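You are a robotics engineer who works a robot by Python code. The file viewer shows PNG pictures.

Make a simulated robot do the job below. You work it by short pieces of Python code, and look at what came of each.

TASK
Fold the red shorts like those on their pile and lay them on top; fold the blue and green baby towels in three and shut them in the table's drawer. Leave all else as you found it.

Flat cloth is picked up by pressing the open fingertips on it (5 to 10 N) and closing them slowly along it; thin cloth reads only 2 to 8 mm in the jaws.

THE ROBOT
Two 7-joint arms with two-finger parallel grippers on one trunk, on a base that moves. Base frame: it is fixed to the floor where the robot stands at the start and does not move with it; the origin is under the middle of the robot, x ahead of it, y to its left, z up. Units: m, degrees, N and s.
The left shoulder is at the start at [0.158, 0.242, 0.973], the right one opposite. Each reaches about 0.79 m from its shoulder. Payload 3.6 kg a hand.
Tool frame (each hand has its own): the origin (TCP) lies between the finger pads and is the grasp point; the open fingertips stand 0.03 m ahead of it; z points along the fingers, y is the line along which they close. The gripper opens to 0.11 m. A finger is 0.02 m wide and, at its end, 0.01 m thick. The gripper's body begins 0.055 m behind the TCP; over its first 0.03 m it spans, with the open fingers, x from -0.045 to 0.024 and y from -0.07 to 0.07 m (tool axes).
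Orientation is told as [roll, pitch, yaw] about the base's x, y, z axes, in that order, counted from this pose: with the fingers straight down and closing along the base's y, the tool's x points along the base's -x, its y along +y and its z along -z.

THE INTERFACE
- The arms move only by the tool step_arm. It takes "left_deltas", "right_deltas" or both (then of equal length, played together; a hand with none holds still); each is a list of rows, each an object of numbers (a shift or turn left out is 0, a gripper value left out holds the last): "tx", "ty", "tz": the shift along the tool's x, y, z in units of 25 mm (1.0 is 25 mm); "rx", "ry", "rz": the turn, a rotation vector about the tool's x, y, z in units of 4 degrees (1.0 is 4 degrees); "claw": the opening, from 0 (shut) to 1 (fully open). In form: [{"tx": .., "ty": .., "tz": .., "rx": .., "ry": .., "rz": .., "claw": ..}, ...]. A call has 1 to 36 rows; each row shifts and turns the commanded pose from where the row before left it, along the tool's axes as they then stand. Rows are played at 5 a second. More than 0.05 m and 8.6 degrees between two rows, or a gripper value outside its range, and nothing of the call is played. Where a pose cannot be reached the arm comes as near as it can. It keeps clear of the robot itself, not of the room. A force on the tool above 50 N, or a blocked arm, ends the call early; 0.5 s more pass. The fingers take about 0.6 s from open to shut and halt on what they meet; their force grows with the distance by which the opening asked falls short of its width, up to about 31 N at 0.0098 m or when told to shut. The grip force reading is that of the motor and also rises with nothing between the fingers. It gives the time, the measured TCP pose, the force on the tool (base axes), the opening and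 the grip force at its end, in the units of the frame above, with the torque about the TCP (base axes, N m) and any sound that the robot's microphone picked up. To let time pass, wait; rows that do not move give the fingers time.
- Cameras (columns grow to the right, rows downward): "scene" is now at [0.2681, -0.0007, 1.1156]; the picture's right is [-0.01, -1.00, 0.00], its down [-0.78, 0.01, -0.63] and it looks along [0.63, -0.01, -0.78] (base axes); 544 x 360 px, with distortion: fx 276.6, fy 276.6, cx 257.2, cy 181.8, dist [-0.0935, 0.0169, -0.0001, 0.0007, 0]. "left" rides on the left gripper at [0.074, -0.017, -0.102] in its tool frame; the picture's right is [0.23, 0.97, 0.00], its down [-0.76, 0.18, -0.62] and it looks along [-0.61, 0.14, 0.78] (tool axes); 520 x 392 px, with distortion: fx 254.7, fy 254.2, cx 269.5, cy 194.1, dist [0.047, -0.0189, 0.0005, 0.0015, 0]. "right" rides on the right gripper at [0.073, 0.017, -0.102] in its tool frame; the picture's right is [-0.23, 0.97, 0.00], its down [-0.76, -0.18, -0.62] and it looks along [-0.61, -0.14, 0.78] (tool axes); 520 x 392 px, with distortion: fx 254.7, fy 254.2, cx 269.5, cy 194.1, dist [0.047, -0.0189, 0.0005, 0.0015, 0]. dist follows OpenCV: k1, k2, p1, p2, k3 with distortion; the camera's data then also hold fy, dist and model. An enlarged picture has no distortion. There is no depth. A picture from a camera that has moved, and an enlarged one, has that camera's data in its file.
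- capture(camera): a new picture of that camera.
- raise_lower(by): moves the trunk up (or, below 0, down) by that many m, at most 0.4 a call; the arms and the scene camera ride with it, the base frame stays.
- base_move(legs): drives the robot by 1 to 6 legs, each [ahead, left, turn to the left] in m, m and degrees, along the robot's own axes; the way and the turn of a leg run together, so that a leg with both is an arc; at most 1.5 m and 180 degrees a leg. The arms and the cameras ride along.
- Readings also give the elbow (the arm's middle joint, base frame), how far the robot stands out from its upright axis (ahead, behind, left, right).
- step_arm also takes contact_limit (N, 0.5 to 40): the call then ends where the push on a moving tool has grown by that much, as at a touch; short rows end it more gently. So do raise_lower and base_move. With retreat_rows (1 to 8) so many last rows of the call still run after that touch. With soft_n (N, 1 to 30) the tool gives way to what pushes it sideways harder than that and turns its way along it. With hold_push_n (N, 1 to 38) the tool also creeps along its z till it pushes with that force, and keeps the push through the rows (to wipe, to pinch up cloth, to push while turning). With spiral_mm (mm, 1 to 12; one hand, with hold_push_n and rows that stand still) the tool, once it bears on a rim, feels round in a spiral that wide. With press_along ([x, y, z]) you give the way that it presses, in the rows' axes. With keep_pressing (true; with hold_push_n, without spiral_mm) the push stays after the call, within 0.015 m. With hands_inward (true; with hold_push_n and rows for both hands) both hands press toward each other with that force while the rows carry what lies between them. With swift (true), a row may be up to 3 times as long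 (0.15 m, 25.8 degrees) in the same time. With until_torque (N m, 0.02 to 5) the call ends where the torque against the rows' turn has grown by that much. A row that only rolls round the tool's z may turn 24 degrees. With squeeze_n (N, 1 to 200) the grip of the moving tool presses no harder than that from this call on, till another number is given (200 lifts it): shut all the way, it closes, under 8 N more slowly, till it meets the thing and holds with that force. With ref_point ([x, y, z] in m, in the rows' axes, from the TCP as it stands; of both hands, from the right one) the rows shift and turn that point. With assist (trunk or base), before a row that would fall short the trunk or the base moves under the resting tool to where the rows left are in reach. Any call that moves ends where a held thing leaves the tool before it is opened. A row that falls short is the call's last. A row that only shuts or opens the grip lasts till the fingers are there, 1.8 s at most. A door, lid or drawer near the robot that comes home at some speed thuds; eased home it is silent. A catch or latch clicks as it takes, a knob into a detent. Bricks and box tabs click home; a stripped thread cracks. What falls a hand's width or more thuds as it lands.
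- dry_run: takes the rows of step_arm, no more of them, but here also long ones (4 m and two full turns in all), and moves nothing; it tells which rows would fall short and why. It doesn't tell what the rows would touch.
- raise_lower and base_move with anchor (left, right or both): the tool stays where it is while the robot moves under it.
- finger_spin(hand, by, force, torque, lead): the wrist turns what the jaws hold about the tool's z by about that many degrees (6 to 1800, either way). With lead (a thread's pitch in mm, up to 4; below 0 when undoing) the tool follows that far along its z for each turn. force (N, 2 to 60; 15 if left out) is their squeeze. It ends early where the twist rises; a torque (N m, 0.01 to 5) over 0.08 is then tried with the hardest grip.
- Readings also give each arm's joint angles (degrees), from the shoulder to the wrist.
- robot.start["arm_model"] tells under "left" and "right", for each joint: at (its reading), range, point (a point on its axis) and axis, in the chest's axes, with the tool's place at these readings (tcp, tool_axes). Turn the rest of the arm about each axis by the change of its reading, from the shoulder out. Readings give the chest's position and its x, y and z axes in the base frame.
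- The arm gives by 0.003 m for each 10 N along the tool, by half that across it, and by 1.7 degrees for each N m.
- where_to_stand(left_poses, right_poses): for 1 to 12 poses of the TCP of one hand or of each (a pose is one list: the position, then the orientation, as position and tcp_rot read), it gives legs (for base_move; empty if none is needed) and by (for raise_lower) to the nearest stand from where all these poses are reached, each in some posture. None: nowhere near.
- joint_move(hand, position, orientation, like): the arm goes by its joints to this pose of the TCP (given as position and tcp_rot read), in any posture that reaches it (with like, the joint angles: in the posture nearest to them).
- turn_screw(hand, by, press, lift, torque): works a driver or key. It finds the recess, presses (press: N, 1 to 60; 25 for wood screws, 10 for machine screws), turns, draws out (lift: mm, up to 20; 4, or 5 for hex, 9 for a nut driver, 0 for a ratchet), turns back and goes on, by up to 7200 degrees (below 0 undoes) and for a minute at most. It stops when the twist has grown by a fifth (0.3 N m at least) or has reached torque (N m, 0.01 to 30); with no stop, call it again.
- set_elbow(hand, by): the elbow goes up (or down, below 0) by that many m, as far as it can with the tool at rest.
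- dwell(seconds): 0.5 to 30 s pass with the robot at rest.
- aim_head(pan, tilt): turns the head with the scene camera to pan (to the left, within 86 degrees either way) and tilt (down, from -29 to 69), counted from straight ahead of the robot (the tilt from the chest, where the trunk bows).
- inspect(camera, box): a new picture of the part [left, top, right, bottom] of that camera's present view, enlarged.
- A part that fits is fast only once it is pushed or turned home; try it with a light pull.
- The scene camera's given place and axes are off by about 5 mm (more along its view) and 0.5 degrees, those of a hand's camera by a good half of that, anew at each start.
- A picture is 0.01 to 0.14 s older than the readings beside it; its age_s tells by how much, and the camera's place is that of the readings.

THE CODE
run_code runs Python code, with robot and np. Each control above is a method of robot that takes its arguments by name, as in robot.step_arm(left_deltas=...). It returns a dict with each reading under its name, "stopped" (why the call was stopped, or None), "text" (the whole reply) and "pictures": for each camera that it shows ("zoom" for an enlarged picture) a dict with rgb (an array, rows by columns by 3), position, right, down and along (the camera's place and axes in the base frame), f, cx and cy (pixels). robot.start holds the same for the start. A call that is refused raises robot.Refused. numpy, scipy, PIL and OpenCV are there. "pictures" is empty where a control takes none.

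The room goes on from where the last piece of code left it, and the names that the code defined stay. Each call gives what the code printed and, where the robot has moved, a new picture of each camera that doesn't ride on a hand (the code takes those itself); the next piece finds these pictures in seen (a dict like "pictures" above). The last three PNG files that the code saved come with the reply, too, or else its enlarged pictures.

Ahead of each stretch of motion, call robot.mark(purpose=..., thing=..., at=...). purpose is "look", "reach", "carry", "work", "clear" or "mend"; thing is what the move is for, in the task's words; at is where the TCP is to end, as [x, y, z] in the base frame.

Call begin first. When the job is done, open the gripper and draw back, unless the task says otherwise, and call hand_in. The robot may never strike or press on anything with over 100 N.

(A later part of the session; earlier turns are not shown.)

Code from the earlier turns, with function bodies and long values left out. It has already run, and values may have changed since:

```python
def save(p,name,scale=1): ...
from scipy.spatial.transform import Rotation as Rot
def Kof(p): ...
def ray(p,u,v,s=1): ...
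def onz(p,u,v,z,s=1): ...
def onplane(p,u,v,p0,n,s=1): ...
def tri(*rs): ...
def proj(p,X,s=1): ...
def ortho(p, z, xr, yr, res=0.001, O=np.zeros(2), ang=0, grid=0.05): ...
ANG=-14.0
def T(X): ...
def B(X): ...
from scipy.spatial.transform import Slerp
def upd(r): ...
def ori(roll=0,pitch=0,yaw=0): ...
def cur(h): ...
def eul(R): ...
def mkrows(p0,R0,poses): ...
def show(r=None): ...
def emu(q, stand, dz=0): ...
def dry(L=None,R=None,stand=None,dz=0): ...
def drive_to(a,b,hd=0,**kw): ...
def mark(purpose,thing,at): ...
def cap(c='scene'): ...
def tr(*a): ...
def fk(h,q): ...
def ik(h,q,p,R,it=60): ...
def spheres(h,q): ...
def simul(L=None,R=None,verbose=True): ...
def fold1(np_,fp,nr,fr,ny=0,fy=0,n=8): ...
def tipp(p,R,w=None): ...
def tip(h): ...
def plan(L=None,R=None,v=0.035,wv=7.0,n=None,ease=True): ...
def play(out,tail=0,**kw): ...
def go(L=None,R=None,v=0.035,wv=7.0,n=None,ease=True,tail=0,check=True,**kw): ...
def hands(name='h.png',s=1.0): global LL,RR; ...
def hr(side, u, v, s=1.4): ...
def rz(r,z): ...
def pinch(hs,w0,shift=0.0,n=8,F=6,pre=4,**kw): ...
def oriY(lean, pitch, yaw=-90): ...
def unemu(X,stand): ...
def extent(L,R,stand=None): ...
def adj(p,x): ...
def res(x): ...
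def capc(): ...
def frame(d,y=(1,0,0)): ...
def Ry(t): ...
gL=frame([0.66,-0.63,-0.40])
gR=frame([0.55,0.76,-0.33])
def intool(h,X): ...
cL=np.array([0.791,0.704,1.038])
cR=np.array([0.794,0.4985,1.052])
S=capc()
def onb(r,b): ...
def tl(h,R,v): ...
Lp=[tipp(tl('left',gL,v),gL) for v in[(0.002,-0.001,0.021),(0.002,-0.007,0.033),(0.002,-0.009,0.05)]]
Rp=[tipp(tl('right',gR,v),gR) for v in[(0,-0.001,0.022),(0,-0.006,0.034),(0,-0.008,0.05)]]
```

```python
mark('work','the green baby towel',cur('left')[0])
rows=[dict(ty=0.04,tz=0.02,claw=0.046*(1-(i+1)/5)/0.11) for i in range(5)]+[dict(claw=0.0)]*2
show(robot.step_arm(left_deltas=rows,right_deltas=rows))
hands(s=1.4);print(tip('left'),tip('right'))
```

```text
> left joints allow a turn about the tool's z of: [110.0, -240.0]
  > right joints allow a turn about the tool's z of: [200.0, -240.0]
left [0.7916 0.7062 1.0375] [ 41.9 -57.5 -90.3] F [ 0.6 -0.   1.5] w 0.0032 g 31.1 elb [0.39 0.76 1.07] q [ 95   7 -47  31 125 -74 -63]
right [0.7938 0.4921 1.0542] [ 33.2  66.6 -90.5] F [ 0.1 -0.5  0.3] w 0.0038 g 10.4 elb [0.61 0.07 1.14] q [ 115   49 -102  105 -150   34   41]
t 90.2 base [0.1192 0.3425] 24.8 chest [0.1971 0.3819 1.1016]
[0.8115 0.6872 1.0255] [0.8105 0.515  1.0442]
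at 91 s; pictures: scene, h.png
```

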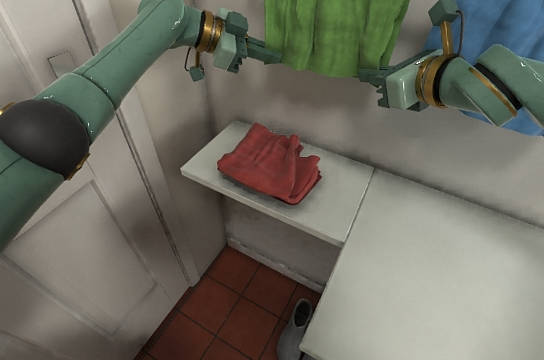

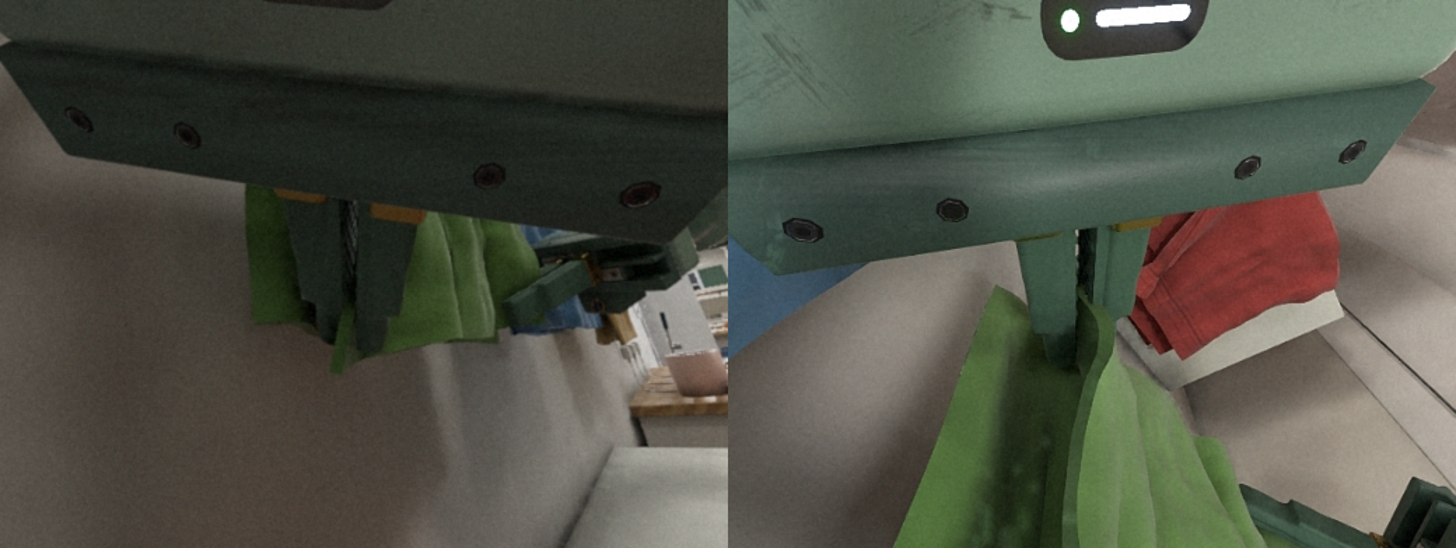

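```python
def pair(a,b,z,th,sp=0.19,gl=None,gr=None,w=0,yaw=0):
    gl=gL if gl is None else gl;gr=gR if gr is None else gr
    Rz=Rot.from_euler('z',yaw,degrees=True).as_matrix();off=Rz@np.array([0,sp/2,0])
    return tipp(np.array([a,b,z])+off,Rz@Ry(th)@gl,w),tipp(np.array([a,b,z])-off,Rz@Ry(th)@gr,w)
def pairs(L): 
    P=[pair(*x) if isinstance(x,tuple) else pair(**x) for x in L];return [p[0] for p in P],[p[1] for p in P]
for ths in[(10,20,30,35,35),(10,20,20,20,20),(15,30,45,55,60)]:
    Lp,Rp=pairs([(0.76,0.60,1.05,ths[0],0.18),(0.69,0.595,1.11,ths[1],0.186),(0.61,0.585,1.24,ths[2]),(0.53,0.57,1.36,ths[3]),(0.48,0.56,1.42,ths[4])])
    print(ths,dry(Lp,Rp));extent(Lp,Rp)
```

```text
(10, 20, 30, 35, 35) left hand would fall short: row 4, 5 (row 4: joint 5 at its end (1 is at the shoulder); short by 0.069 m and 3.0 degrees; another posture of the arm reaches the last pose; with assist the robot looks for a place from which the rows are in reach)
  left e0.000 bmax 0.88 amax 0.77 zmin 1.02 elb [0.36 0.8  1.07] [ 96  17 -52  50 126 -82 -39]
  left e0.000 bmax 0.89 amax 0.71 zmin 1.04 elb [0.33 0.84 1.11] [103  26 -56  64 136 -94 -16]
  left e0.000 bmax 0.89 amax 0.65 zmin 1.04 elb [0.31 0.83 1.2 ] [ 122   27  -61   59  158 -116    9]
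  left e0.084 bmax 0.86 amax 0.57 zmin 1.04 elb [0.29 0.79 1.28] [ 137   19  -49   43  164 -154   46]
  left e0.449 bmax 0.92 amax 0.44 zmin 1.04 elb [0.23 0.7  1.37] [ 170    9 -135   23  164 -164   50]
  right e0.000 bmax 0.52 amax 0.78 zmin 1.04 elb [0.6  0.06 1.16] [ 121   51 -103  113 -139   40   41]
  right e0.000 bmax 0.51 amax 0.72 zmin 1.04 elb [0.59 0.05 1.2 ] [ 133   52 -100  120 -121   51   39]
  right e0.000 bmax 0.50 amax 0.64 zmin 1.04 elb [0.55 0.05 1.26] [149  47 -91 113 -95  68  31]
  right e0.000 bmax 0.49 amax 0.58 zmin 1.04 elb [0.51 0.07 1.32] [163  38 -84  96 -83  86  25]
  right e0.000 bmax 0.48 amax 0.53 zmin 1.04 elb [0.47 0.09 1.36] [170  32 -82  85 -82  96  21]
(10, 20, 20, 20, 20) left hand would fall short: row 5 (row 5: joint 5 at its end (1 is at the shoulder); short by 0.03 m and 0.0 degrees; another posture of the arm reaches the last pose; with assist the robot looks for a place from which the rows are in reach)
  left e0.000 bmax 0.88 amax 0.77 zmin 1.02 elb [0.36 0.8  1.07] [ 96  17 -52  50 126 -82 -39]
  left e0.000 bmax 0.89 amax 0.71 zmin 1.04 elb [0.33 0.84 1.11] [103  26 -56  64 136 -94 -16]
  left e0.000 bmax 0.91 amax 0.63 zmin 1.04 elb [0.29 0.85 1.18] [ 117   32  -56   71  149 -104    2]
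  left e0.000 bmax 0.89 amax 0.55 zmin 1.04 elb [0.26 0.83 1.26] [ 135   31  -57   64  164 -118   16]
  left e0.020 bmax 0.86 amax 0.50 zmin 1.04 elb [0.28 0.8  1.28] [ 137   23  -36   56  164 -144   42]
  right e0.000 bmax 0.52 amax 0.78 zmin 1.04 elb [0.6  0.06 1.16] [ 121   51 -103  113 -139   40   41]
  right e0.000 bmax 0.51 amax 0.72 zmin 1.04 elb [0.59 0.05 1.2 ] [ 133   52 -100  120 -121   51   39]
  right e0.000 bmax 0.50 amax 0.64 zmin 1.04 elb [0.55 0.05 1.27] [ 150   48  -92  118 -104   67   33]
  right e0.000 bmax 0.49 amax 0.56 zmin 1.04 elb [0.5  0.06 1.33] [165  39 -85 104 -92  82  25]
  right e0.000 bmax 0.48 amax 0.53 zmin 1.04 elb [0.47 0.08 1.35] [170  33 -79  93 -93  95  19]
(15, 30, 45, 55, 60) left hand would fall short: row 3, 4, 5 (row 3: joint 5 at its end (1 is at the shoulder); short by 0.015 m and 1.0 degrees; the last pose is in reach with the trunk moved by 0.2 m; with assist the robot looks for a place from which the rows are in reach)
  left e0.000 bmax 0.88 amax 0.77 zmin 1.03 elb [0.37 0.79 1.09] [ 99  14 -53  43 129 -88 -36]
  left e0.000 bmax 0.88 amax 0.73 zmin 1.04 elb [0.35 0.81 1.13] [ 107   20  -58   52  143 -106   -9]
  left e0.026 bmax 0.87 amax 0.67 zmin 1.04 elb [0.35 0.77 1.22] [ 123   11  -41   34  164 -159   42]
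  left e0.379 bmax 0.91 amax 0.58 zmin 1.04 elb [0.33 0.74 1.28] [ 135    0   50   12  164 -164  172]
  left e0.366 bmax 0.91 amax 0.60 zmin 1.04 elb [0.34 0.73 1.27] [ 138   -3   88   12  164 -164  172]
  right e0.000 bmax 0.52 amax 0.78 zmin 1.04 elb [0.6  0.06 1.16] [ 123   50 -104  111 -129   39   38]
  right e0.000 bmax 0.51 amax 0.72 zmin 1.04 elb [0.58 0.05 1.2 ] [ 134   51 -101  115 -105   50   33]
  right e0.000 bmax 0.50 amax 0.68 zmin 1.04 elb [0.56 0.06 1.26] [148  46 -91 105 -82  71  28]
  right e0.000 bmax 0.49 amax 0.62 zmin 1.04 elb [0.52 0.08 1.32] [160  37 -85  88 -72  90  27]
  right e0.000 bmax 0.48 amax 0.58 zmin 1.04 elb [0.49 0.1  1.35] [166  31 -84  76 -69 100  27]
at 91 s; pictures: scene
```

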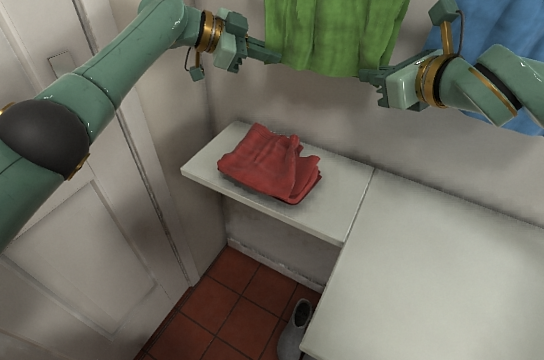

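```python
Lp,Rp=pairs([(0.76,0.60,1.05,10,0.18),(0.69,0.595,1.11,18,0.186),(0.61,0.585,1.24,18,0.19)])
Lp[0]=(Lp[0][0]+[0,0,-0.005],)+Lp[0][1:];Rp[0]=(Rp[0][0]+[0,0,0.005],)+Rp[0][1:]
mark('carry','the green baby towel',Lp[-1][0])
go(Lp,Rp,v=0.025)
upd(robot.aim_head(pan=3,tilt=22))
hands(s=1.4);S=capc();save(S,'s.png',2)
```

```text
> left joints allow a turn about the tool's z of: [210.0, -190.0]
  > right joints allow a turn about the tool's z of: [140.0, -200.0]
left [0.5956 0.7002 1.2577] [ 10.2 -53.7 -64.2] F [ 0.7 -0.8  1. ] w 0.0032 g 31.1 elb [0.28 0.86 1.18] q [118  34 -59  73 149 -99  -2]
right [0.5967 0.4671 1.2537] [  -5.2   60.9 -125. ] F [ 0.1 -0.2 -0.1] w 0.0036 g 10.3 elb [0.55 0.05 1.26] q [ 150   48  -91  120 -106   67   34]
t 94.3 base [0.1191 0.3425] 24.8 chest [0.1976 0.3821 1.1005]
at 96 s; pictures: scene, h.png, s.png
```

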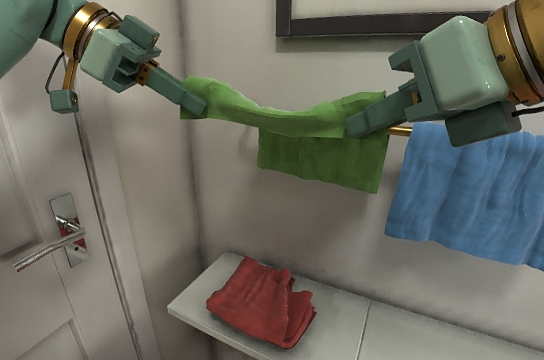

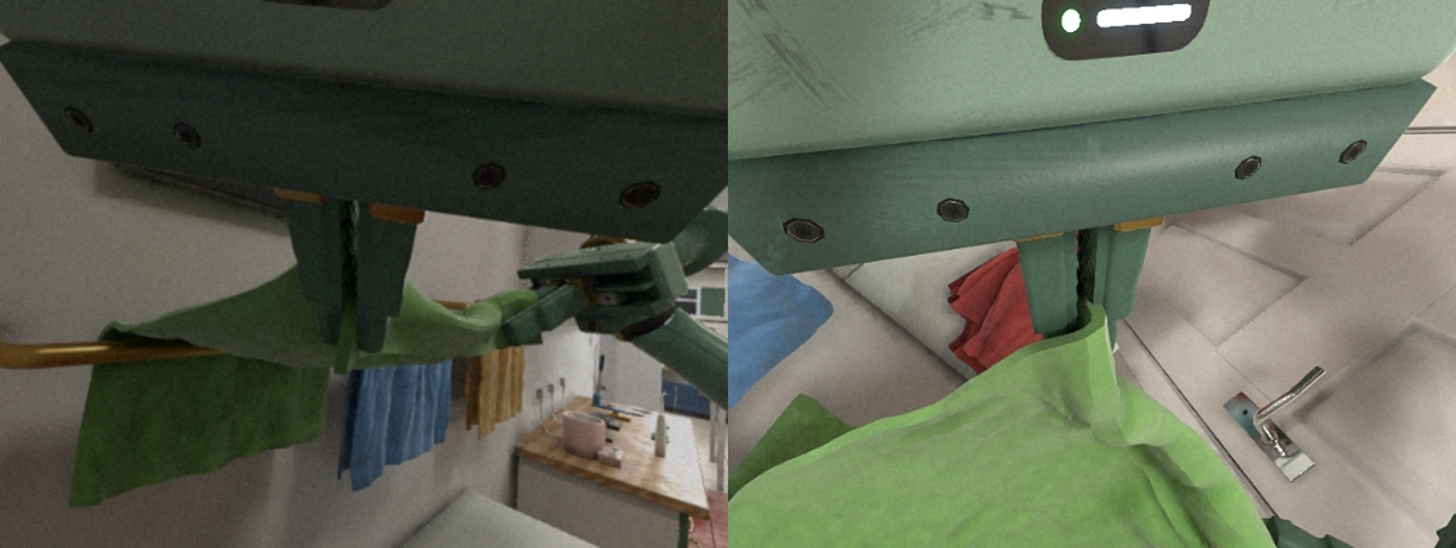

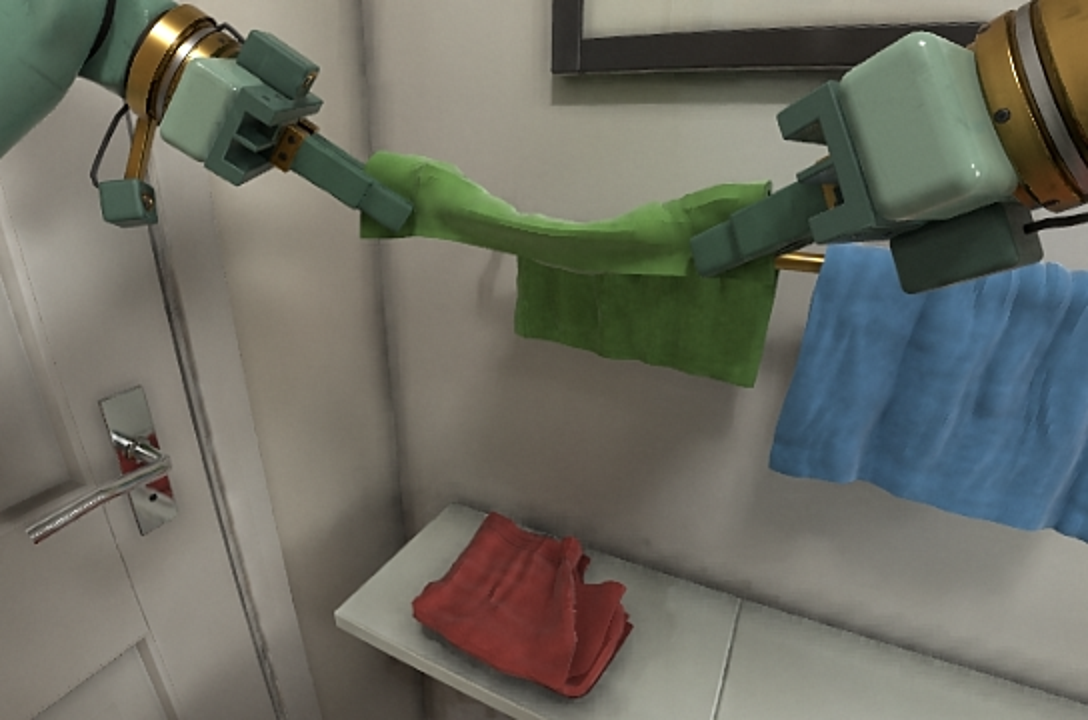

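```python
Lp,Rp=pairs([(0.555,0.575,1.33,15,0.194),(0.50,0.565,1.41,12,0.196)])
mark('carry','the green baby towel',Lp[-1][0])
go(Lp,Rp,v=0.022,tail=3)
hands(s=1.4);S=capc();save(S,'s.png',2)
```

```text
> left joints allow a turn about the tool's z of: [230.0, -160.0]
  > right joints allow a turn about the tool's z of: [180.0, -190.0]
left [0.4828 0.6808 1.4261] [ 19.2 -55.4 -71.3] F [ 0.6 -1.   0.8] w 0.0032 g 30.9 elb [0.24 0.83 1.27] q [ 140   32  -55   64  163 -117   15]
right [0.4865 0.443  1.4244] [   4.3   63.8 -116.6] F [ 0.1  0.8 -0.2] w 0.0038 g 9.5 elb [0.51 0.1  1.33] q [ 159   33  -66   98 -110  102   16]
t 99.1 base [0.1192 0.3425] 24.8 chest [0.1972 0.3818 1.101 ]
at 101 s; pictures: scene, h.png, s.png
```

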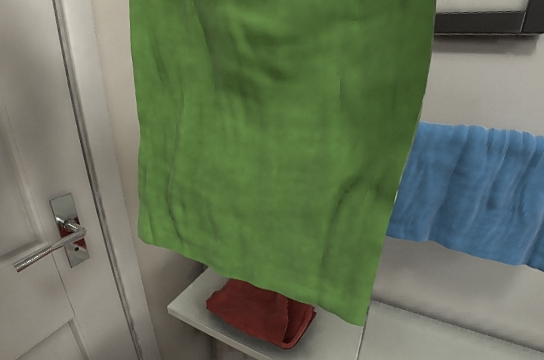

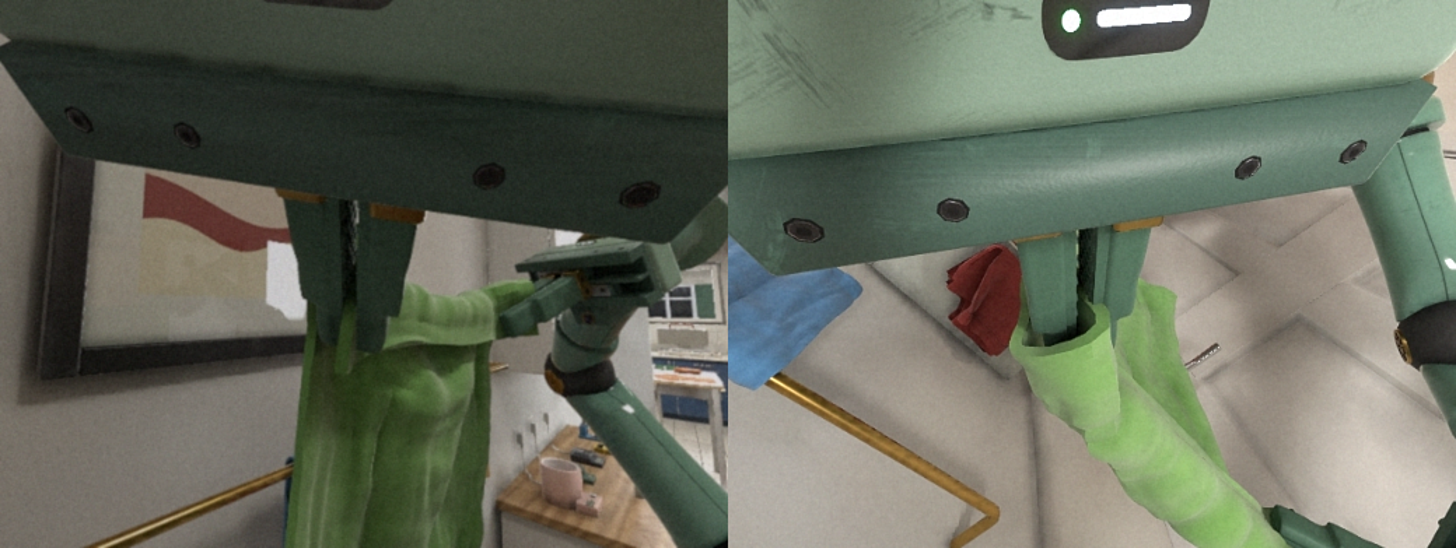

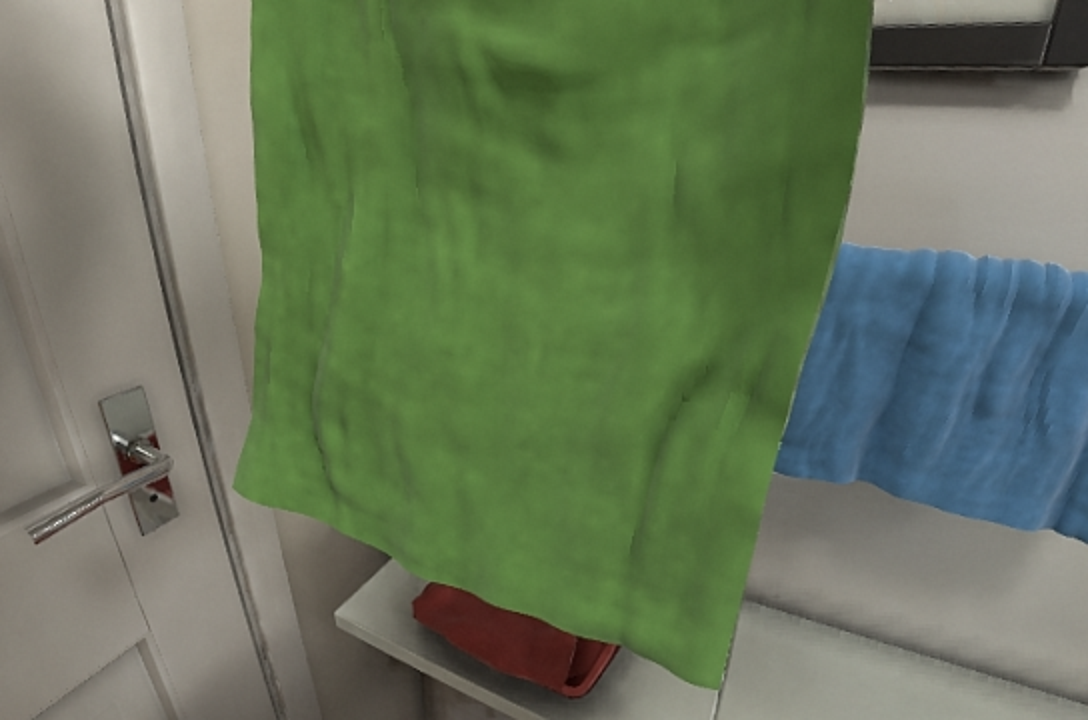

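```python
for a in(0.50,0.52,0.54):print(a,T(onplane(S,234,487,B([a,0,0]),B([1,0,0]),2)),T(onplane(S,718,689,B([a,0,0]),B([1,0,0]),2)))
def laydown(b):
    return [(0.50,b,1.22,25,0.192),(0.46,b,1.15,30,0.192),(0.60,b,1.02,45,0.192),(0.72,b,0.92,55,0.192),(0.66,b,0.86,62,0.192),(0.60,b,0.81,65,0.192)]
for st in[(0.06,0.137,0),(0.10,0.137,0),(0.08,0.10,0)]:
  for b in(0.0,0.28):
    Lp,Rp=pairs(laydown(b));print(st,b,dry(Lp,Rp,st))
extent(*pairs(laydown(0.0)),(0.10,0.137,0))
```

```text
0.5 [0.5    0.7518 1.0752] [0.5    0.4425 1.0748]
0.52 [0.52   0.7863 1.0516] [0.52   0.4421 1.0511]
0.54 [0.54   0.8207 1.0279] [0.54   0.4418 1.0273]
(0.06, 0.137, 0) 0.0 every row is in reach
(0.06, 0.137, 0) 0.28 every row is in reach
(0.1, 0.137, 0) 0.0 every row is in reach
(0.1, 0.137, 0) 0.28 every row is in reach
(0.08, 0.1, 0) 0.0 every row is in reach
(0.08, 0.1, 0) 0.28 every row is in reach
  left e0.000 bmax 0.57 amax 0.53 zmin 1.04 elb [0.43 0.51 1.27] [140  29 -72 117 124 -79  69]
  left e0.000 bmax 0.57 amax 0.50 zmin 1.04 elb [0.43 0.52 1.26] [138  30 -75 131 117 -73  80]
  left e0.000 bmax 0.57 amax 0.66 zmin 1.04 elb [0.49 0.51 1.14] [111  30 -83 110 113 -67  52]
  left e0.000 bmax 0.50 amax 0.79 zmin 0.97 elb [0.51 0.45 1.07] [ 98  17 -82  70 126 -73  23]
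  left e0.000 bmax 0.52 amax 0.74 zmin 0.91 elb [0.5  0.47 1.04] [ 92  21 -85  82 123 -68  28]
  left e0.000 bmax 0.55 amax 0.68 zmin 0.86 elb [0.49 0.49 1.01] [ 87  25 -89  93 114 -60  34]
  right e0.000 bmax -0.05 amax 0.53 zmin 1.04 elb [ 0.27 -0.41  1.13] [117  81 -52 118 -72  90 -27]
  right e0.000 bmax -0.05 amax 0.49 zmin 1.04 elb [ 0.2  -0.41  1.11] [110  95 -54 131 -63  82 -28]
  right e0.000 bmax -0.05 amax 0.67 zmin 1.04 elb [ 0.32 -0.4   1.09] [ 96  75 -70 108 -73  78 -37]
  right e0.000 bmax -0.05 amax 0.81 zmin 0.96 elb [ 0.43 -0.32  1.06] [ 93  50 -78  68 -76  89 -55]
  right e0.000 bmax -0.05 amax 0.77 zmin 0.90 elb [ 0.39 -0.35  1.04] [ 84  57 -79  80 -74  84 -50]
  right e0.000 bmax -0.05 amax 0.71 zmin 0.85 elb [ 0.36 -0.37  1.03] [ 76  64 -79  91 -71  75 -48]
at 104 s; pictures: scene
```

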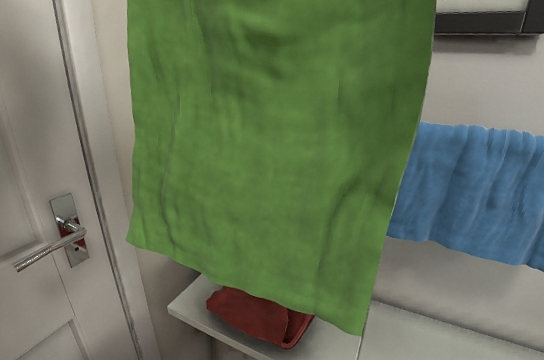

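```python
mark('carry','the green baby towel',[0.47,0.12,1.22])
drive_to(0.09,0.137,0)
print(tip('left'),tip('right'))
m=(tip('left')+tip('right'))/2
Lp,Rp=pairs([dict(a=0.52,b=0.10,z=1.31,th=20,sp=0.193,yaw=-10),dict(a=0.47,b=0.005,z=1.19,th=30,sp=0.192)])
go(Lp,Rp,v=0.022)
upd(robot.aim_head(pan=-8,tilt=55))
hands(s=1.4);S=capc();save(S,'s.png',2)
```

```text
left [0.5617 0.2956 1.426 ] [ 19.3 -55.3 -95.7] F [ 0.4 -0.9  0.3] w 0.0031 g 30.7 elb [0.4  0.53 1.27] q [ 140   33  -55   64  163 -116   15]
right [0.4665 0.0783 1.4242] [   5.3   64.  -140. ] F [ 0.2  0.  -0.2] w 0.0038 g 10.5 elb [ 0.35 -0.25  1.33] q [ 159   33  -66   98 -110  102   16]
t 106.6 base [0.0938 0.14  ] 0.5 chest [0.1777 0.1417 1.1009]
[0.5692 0.2714 1.4099] [0.4889 0.0934 1.4111]
  > left joints allow a turn about the tool's z of: [290.0, -120.0]
  > right joints allow a turn about the tool's z of: [190.0, -140.0]
left [0.4581 0.1191 1.2097] [ -5.6 -46.8 -52. ] F [ 0.5 -0.8  0.8] w 0.0031 g 30.8 elb [0.42 0.52 1.27] q [138  30 -71 122 125 -78  73]
right [ 0.4603 -0.1142  1.2066] [ -21.9   52.6 -139.1] F [ 0.   0.4 -0.2] w 0.0038 g 10.1 elb [ 0.24 -0.41  1.12] q [114  86 -52 123 -68  89 -24]
t 111.1 base [0.0938 0.14  ] 0.5 chest [0.1776 0.1413 1.1009]
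at 113 s; pictures: scene, h.png, s.png
```

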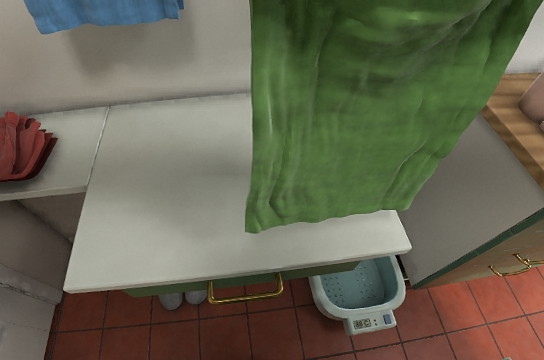

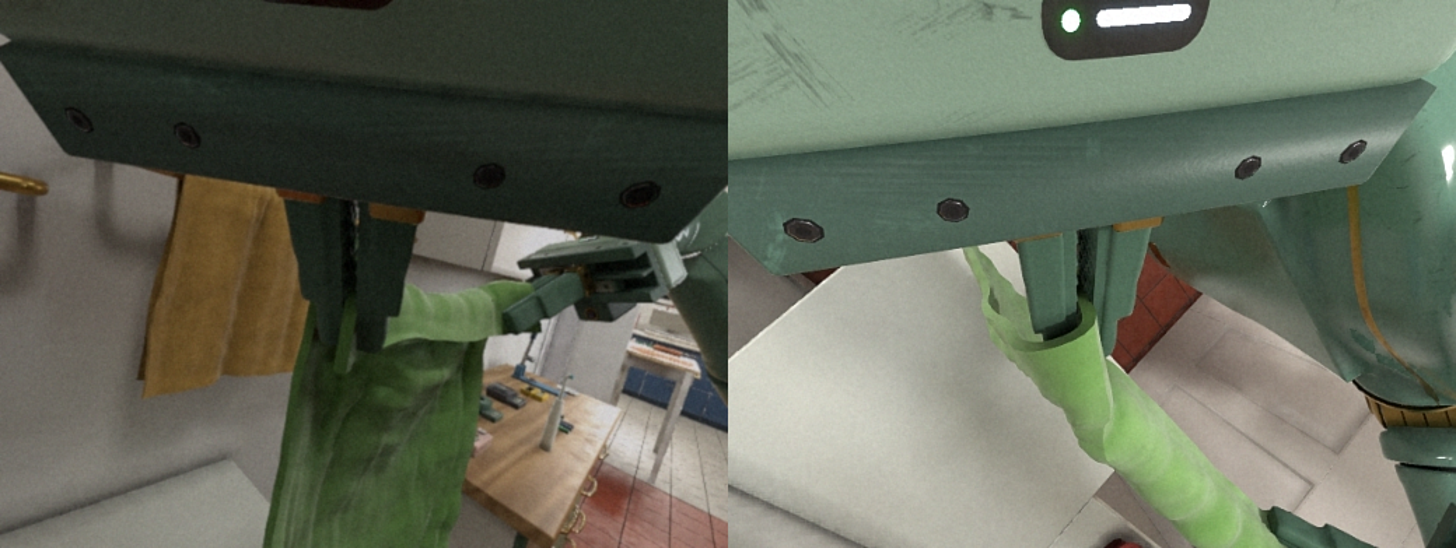

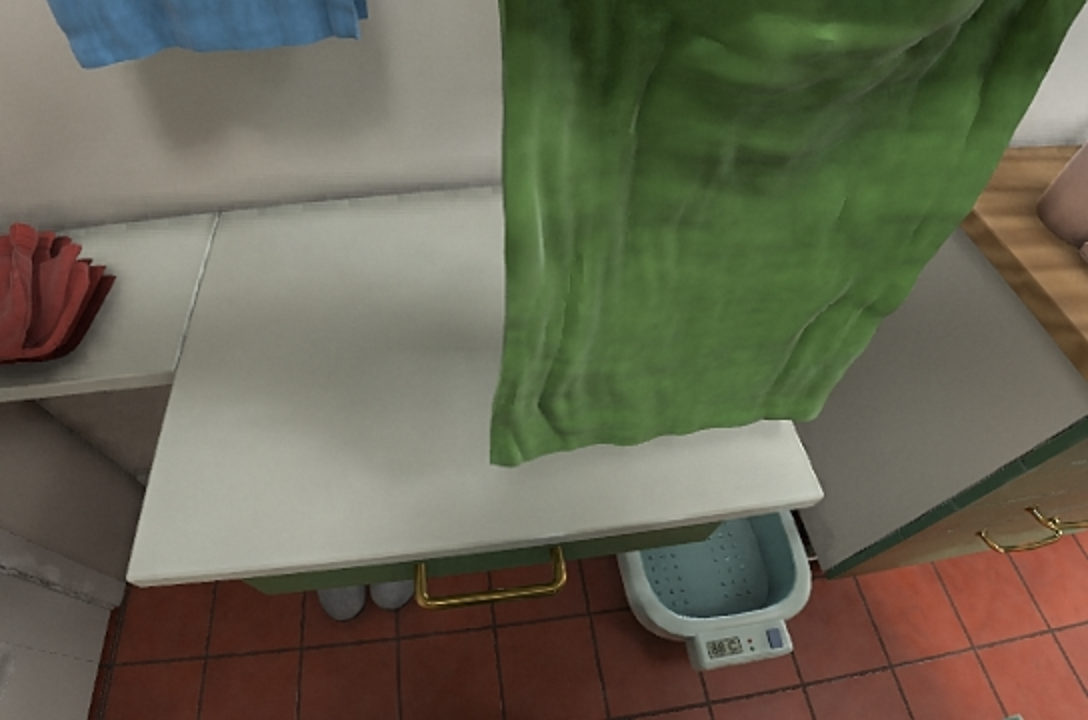

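```python
S=capc()
for a in(0.48,0.49,0.50,0.51):print(a,[T(onplane(S,u,v,B([a,0,0]),B([1,0,0]),2)) for u,v in[(490,461),(650,440),(817,418)]])
print(tr(ray(S,817,418,2),hr('r',965,250)))
print([T(onz(S,u,v,0.783,2)) for u,v in[(127,578),(824,494),(218,213)]])
save(S,'s.png',2)
```

```text
0.48 [array([0.48  , 0.1257, 0.8287]), array([ 0.48  , -0.0041,  0.8322]), array([ 0.48  , -0.1507,  0.8334])]
0.49 [array([0.49  , 0.1255, 0.8073]), array([ 0.49  , -0.0112,  0.8111]), array([ 0.49  , -0.1656,  0.8123])]
0.5 [array([0.5   , 0.1252, 0.786 ]), array([ 0.5   , -0.0183,  0.79  ]), array([ 0.5   , -0.1805,  0.7912])]
0.51 [array([0.51  , 0.125 , 0.7647]), array([ 0.51  , -0.0255,  0.7688]), array([ 0.51  , -0.1954,  0.7701])]
(array([ 0.4679, -0.0999,  0.8953]), [0.0185, 0.0185])
[array([0.431 , 0.4311, 0.783 ]), array([ 0.4306, -0.1599,  0.783 ]), array([0.8829, 0.4358, 0.783 ])]
at 113 s; pictures: s.png
```

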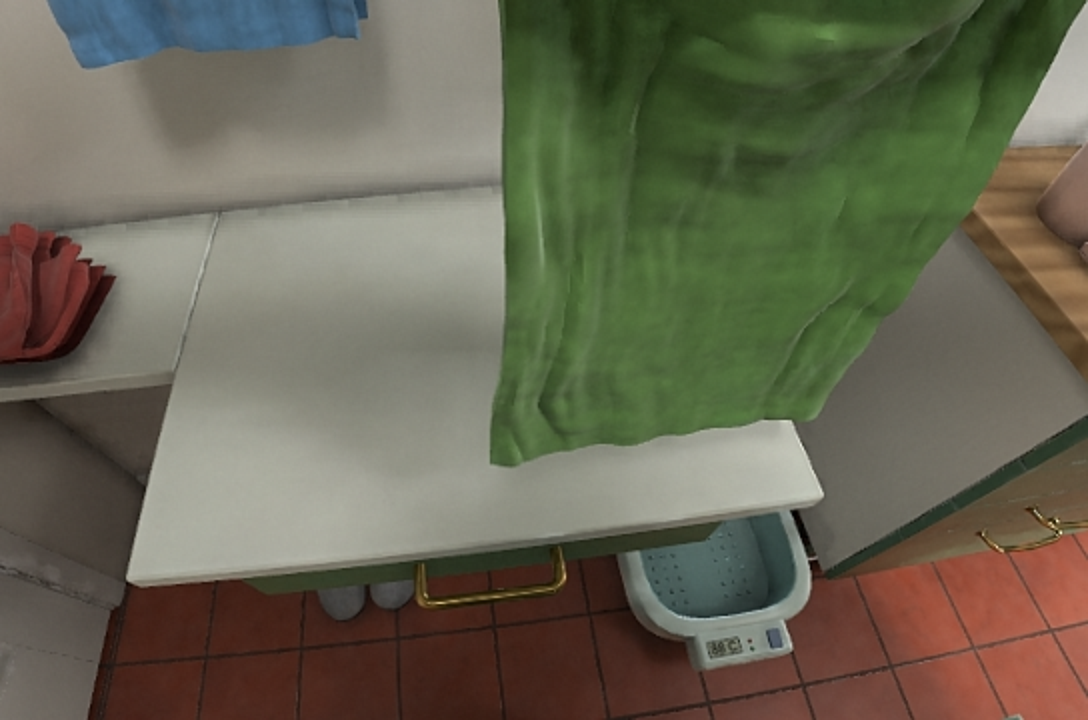

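```python
bG=0.02
Lp,Rp=pairs([(0.452,bG,1.155,32,0.192),(0.475,bG,1.115,36,0.192),(0.60,bG,1.0,48,0.192),(0.725,bG,0.885,58,0.192)])
mark('work','the green baby towel',Lp[-1][0])
go(Lp,Rp,v=0.02)
hands(s=1.4);S=capc();save(S,'s.png',2)
ortho(S,0.787,(0.38,0.88),(-0.2,0.3),res=0.0006,ang=ANG).save('o1.png')
```

```text
> left joints allow a turn about the tool's z of: [200.0, -170.0]
  > right joints allow a turn about the tool's z of: [230.0, -110.0]
left [0.7247 0.1349 0.9081] [-29.8 -26.6 -36.5] F [ 0.4 -1.3  0.4] w 0.003 g 30.9 elb [0.5  0.44 1.05] q [ 93  15 -78  62 127 -77  18]
right [ 0.724  -0.0987  0.904 ] [ -42.7   29.3 -153.1] F [-0.5  0.3 -0.2] w 0.0036 g 10.3 elb [ 0.44 -0.3   1.05] q [ 90  45 -79  61 -76  89 -57]
t 119.1 base [0.0938 0.14  ] 0.5 chest [0.1773 0.1414 1.1018]
at 120 s; pictures: scene, h.png, s.png, o1.png
```

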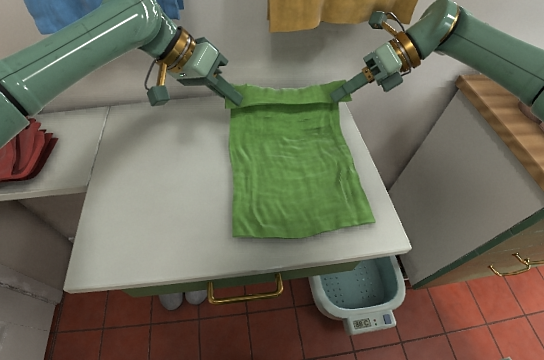

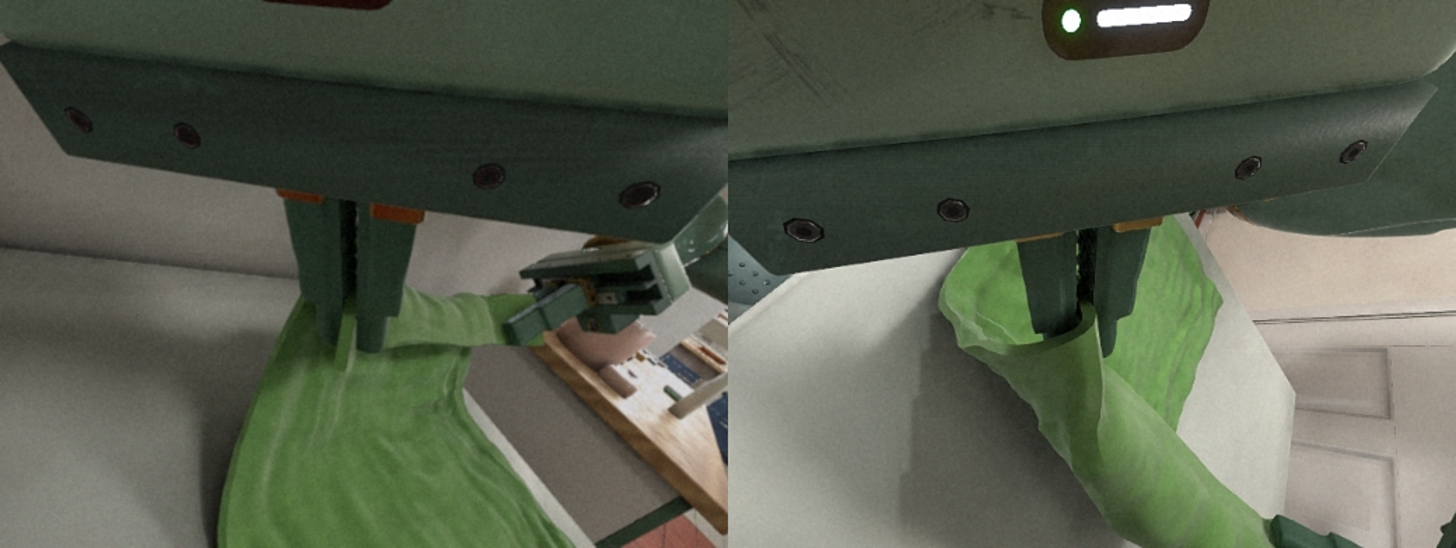

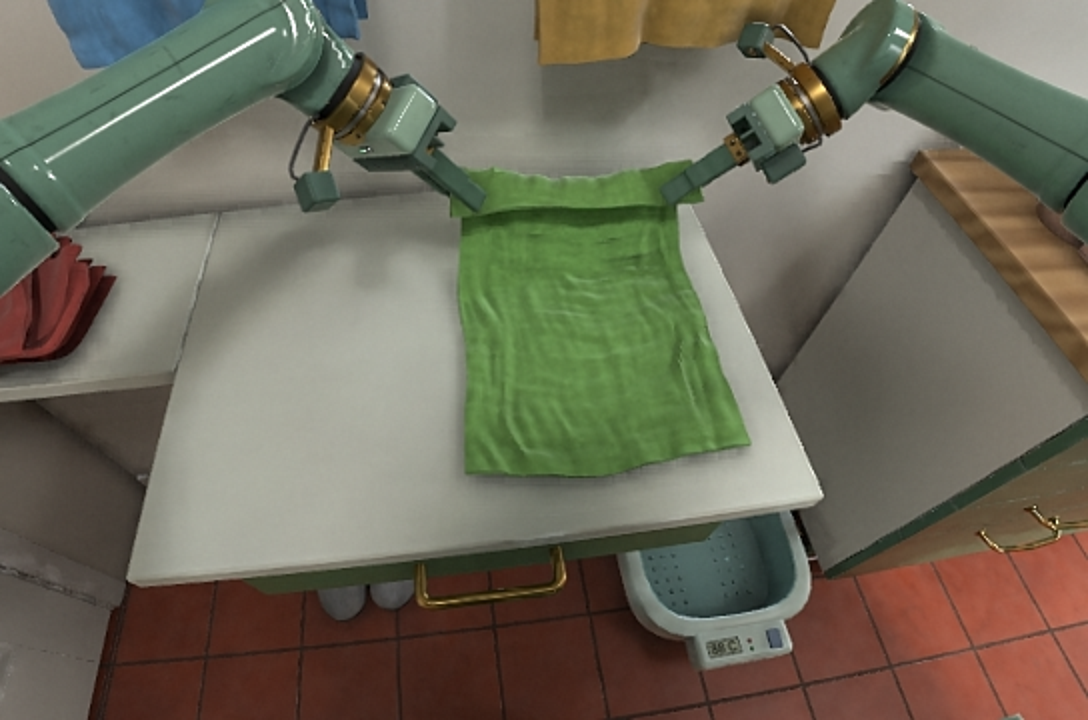

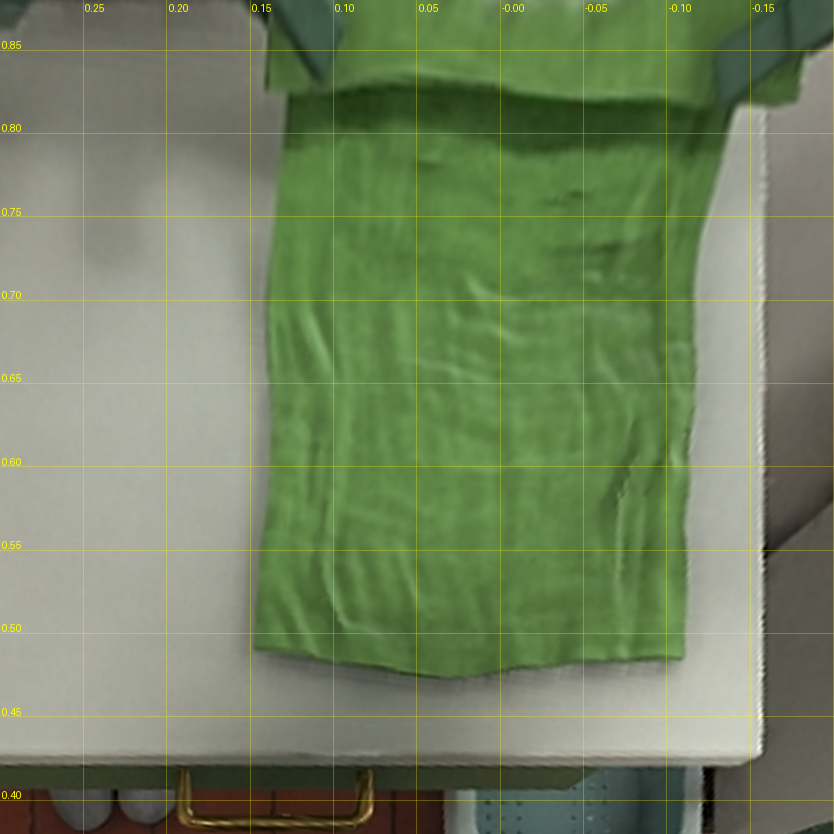

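```python
def Rx(t): return Rot.from_euler('x',t,degrees=True).as_matrix()
def lowz(q,h):
    p,R=q[0],q[1];c=[p+R@[x,y,z] for x in(-0.045,0.024) for y in(-0.07,0.07) for z in(-0.055,-0.085)]+[p+R@[0.095,y,-0.1] for y in(-0.04,0.04)]
    return round(min(v[2] for v in c),3)
def steep(P,deg,sgn): return [tipp(q[0]+0.03*q[1][:,2],Rx(sgn*d)@q[1],q[2]) for q,d in zip(P,deg)]
Lp,Rp=pairs([(0.732,bG,0.868,62,0.194),(0.70,bG,0.842,66,0.195),(0.668,bG,0.818,68,0.196),(0.65,bG,0.805,70,0.196)])
Rp=steep(Rp,[2,5,8,10],-1)
print(lowz(Lp[-1],'left'),lowz(Rp[-1],'right'),Rp[-1][1][:,2])
mark('work','the green baby towel',Lp[-1][0])
go(Lp,Rp,v=0.014)
hands(s=1.4);S=capc();save(S,'s.png',2)
ortho(S,0.792,(0.38,0.88),(-0.2,0.3),res=0.0006,ang=ANG).save('o1.png')
```

```text
0.822 0.816 [-0.1227  0.6427 -0.7563]
  > left joints allow a turn about the tool's z of: [210.0, -170.0]
  > right joints allow a turn about the tool's z of: [220.0, -130.0]
left [0.6549 0.1373 0.828 ] [-37.9 -16.9 -34. ] F [ 0.4 -3.8  0.6] w 0.003 g 30.9 elb [0.48 0.46 1.  ] q [ 85  20 -82  72 129 -74  22]
right [ 0.6535 -0.0972  0.8281] [ -38.7   13.6 -152.4] F [-0.   3.  -0.3] w 0.0039 g 10.4 elb [ 0.41 -0.32  1.04] q [ 87  51 -87  76 -80  84 -41]
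t 122.4 base [0.0938 0.14  ] 0.5 chest [0.1775 0.1413 1.1013]
at 122 s; pictures: scene, h.png, s.png, o1.png
```

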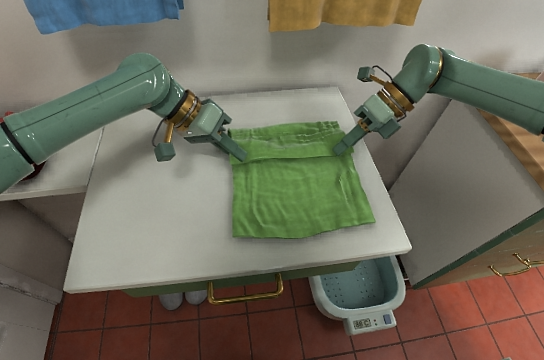

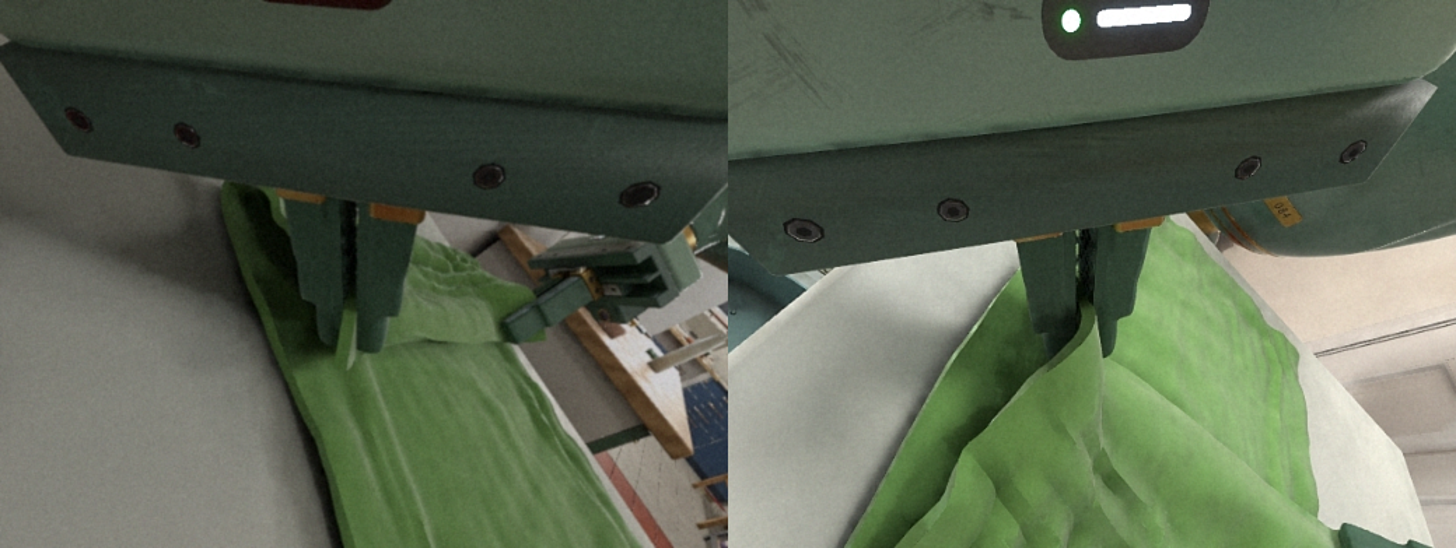

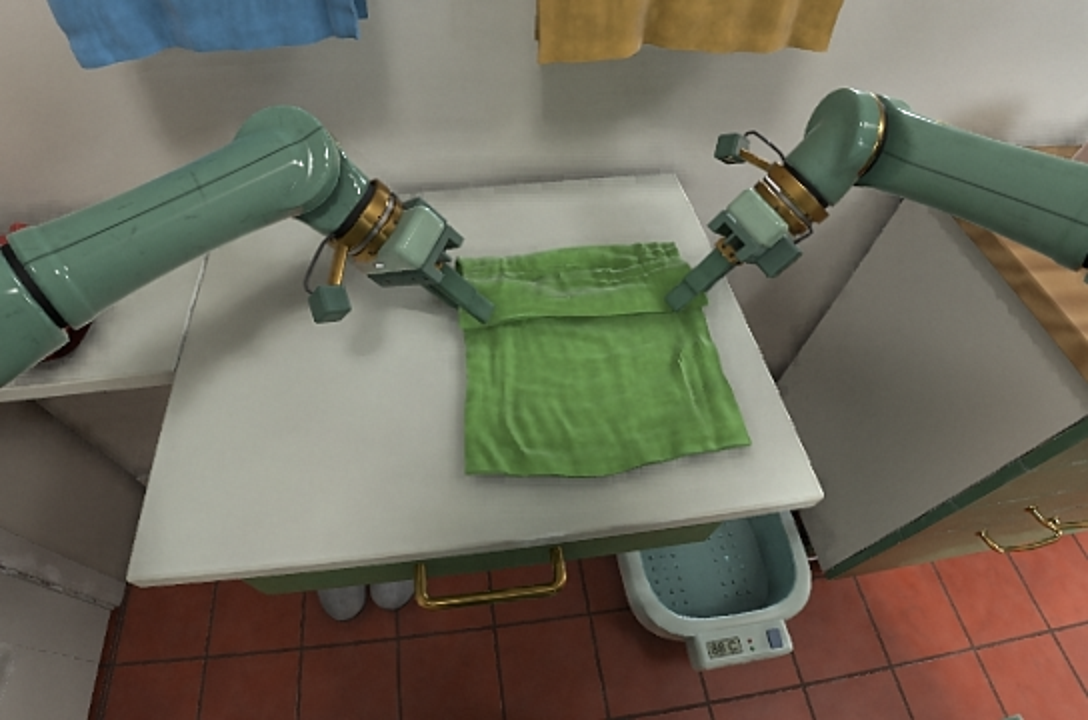

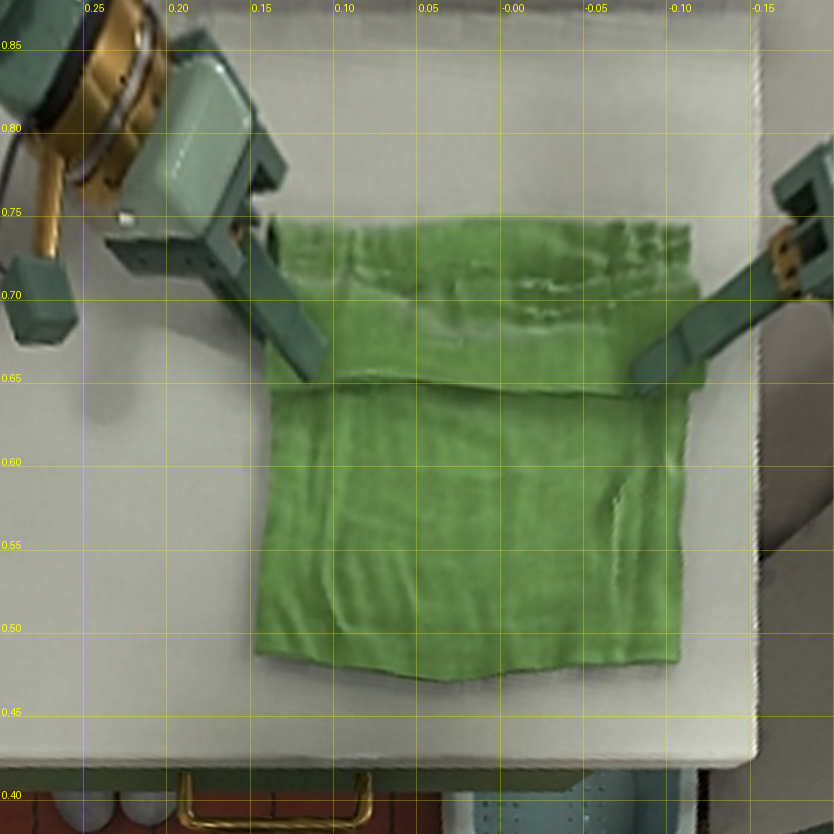

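```python
Lp,Rp=pairs([(0.632,bG,0.803,70,0.191)]);Rp=steep(Rp,[10],-1)
mark('work','the green baby towel',Lp[-1][0])
go(Lp,Rp,v=0.012)
def release_side(out=0.045):
    qL,qR=cur('left')[1],cur('right')[1];tL,tR=tip('left'),tip('right')
    rows=[dict(claw=0.1),dict(claw=0.19)]
    upd(robot.step_arm(left_deltas=rows,right_deltas=rows))
    return [tipp(tL+[0,out,0.003],qL,0.022)],[tipp(tR+[0,-out,0.003],qR,0.022)]
mark('clear','the green baby towel',[0.6,0.2,0.88])
Lp,Rp=release_side()
# on toward the near hem, jaws across it
oL=oriY(-10,0);oR=oriY(15,0)
Lp+=[tipp([0.60,0.18,0.85],Slerp([0,1],Rot.from_matrix([Lp[0][1],oL]))(0.35).as_matrix(),0.03)]
Rp+=[tipp([0.60,-0.14,0.85],Slerp([0,1],Rot.from_matrix([Rp[0][1],oR]))(0.35).as_matrix(),0.03)]
go(Lp,Rp,v=0.02)
hands(s=1.4);S=capc();save(S,'s.png',2)
ortho(S,0.789,(0.38,0.88),(-0.2,0.3),res=0.0006,ang=ANG).save('o1.png')
```

```text
> left joints allow a turn about the tool's z of: [210.0, -170.0]
  > right joints allow a turn about the tool's z of: [210.0, -130.0]
left [0.6364 0.1352 0.8257] [-37.3 -16.8 -34.1] F [ 0.6 -1.4  0.5] w 0.003 g 31.3 elb [0.48 0.47 1.  ] q [ 84  22 -83  78 126 -71  25]
right [ 0.6365 -0.0956  0.8258] [ -38.4   13.9 -152.4] F [-0.1  0.8 -0.5] w 0.0036 g 10.0 elb [ 0.4  -0.33  1.04] q [ 86  54 -87  82 -81  81 -38]
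t 123.5 base [0.0938 0.14  ] 0.5 chest [0.1774 0.1413 1.1013]
  > left joints allow a turn about the tool's z of: [230.0, -180.0]
  > right joints allow a turn about the tool's z of: [220.0, -110.0]
left [0.6047 0.1944 0.8753] [-23.5 -18.6 -54.2] F [ 0.4 -0.8  0.4] w 0.03 g 0.1 elb [0.47 0.52 1.04] q [ 92  31 -84  94 127 -84  24]
right [ 0.6039 -0.1545  0.8747] [ -25.1   18.7 -131.1] F [ 0.  -0.1 -0.5] w 0.0303 g 0.1 elb [ 0.36 -0.36  1.07] q [ 95  64 -89  92 -91  92 -56]
t 127.2 base [0.0938 0.14  ] 0.5 chest [0.1776 0.1415 1.1012]
at 127 s; pictures: scene, h.png, s.png, o1.png
```

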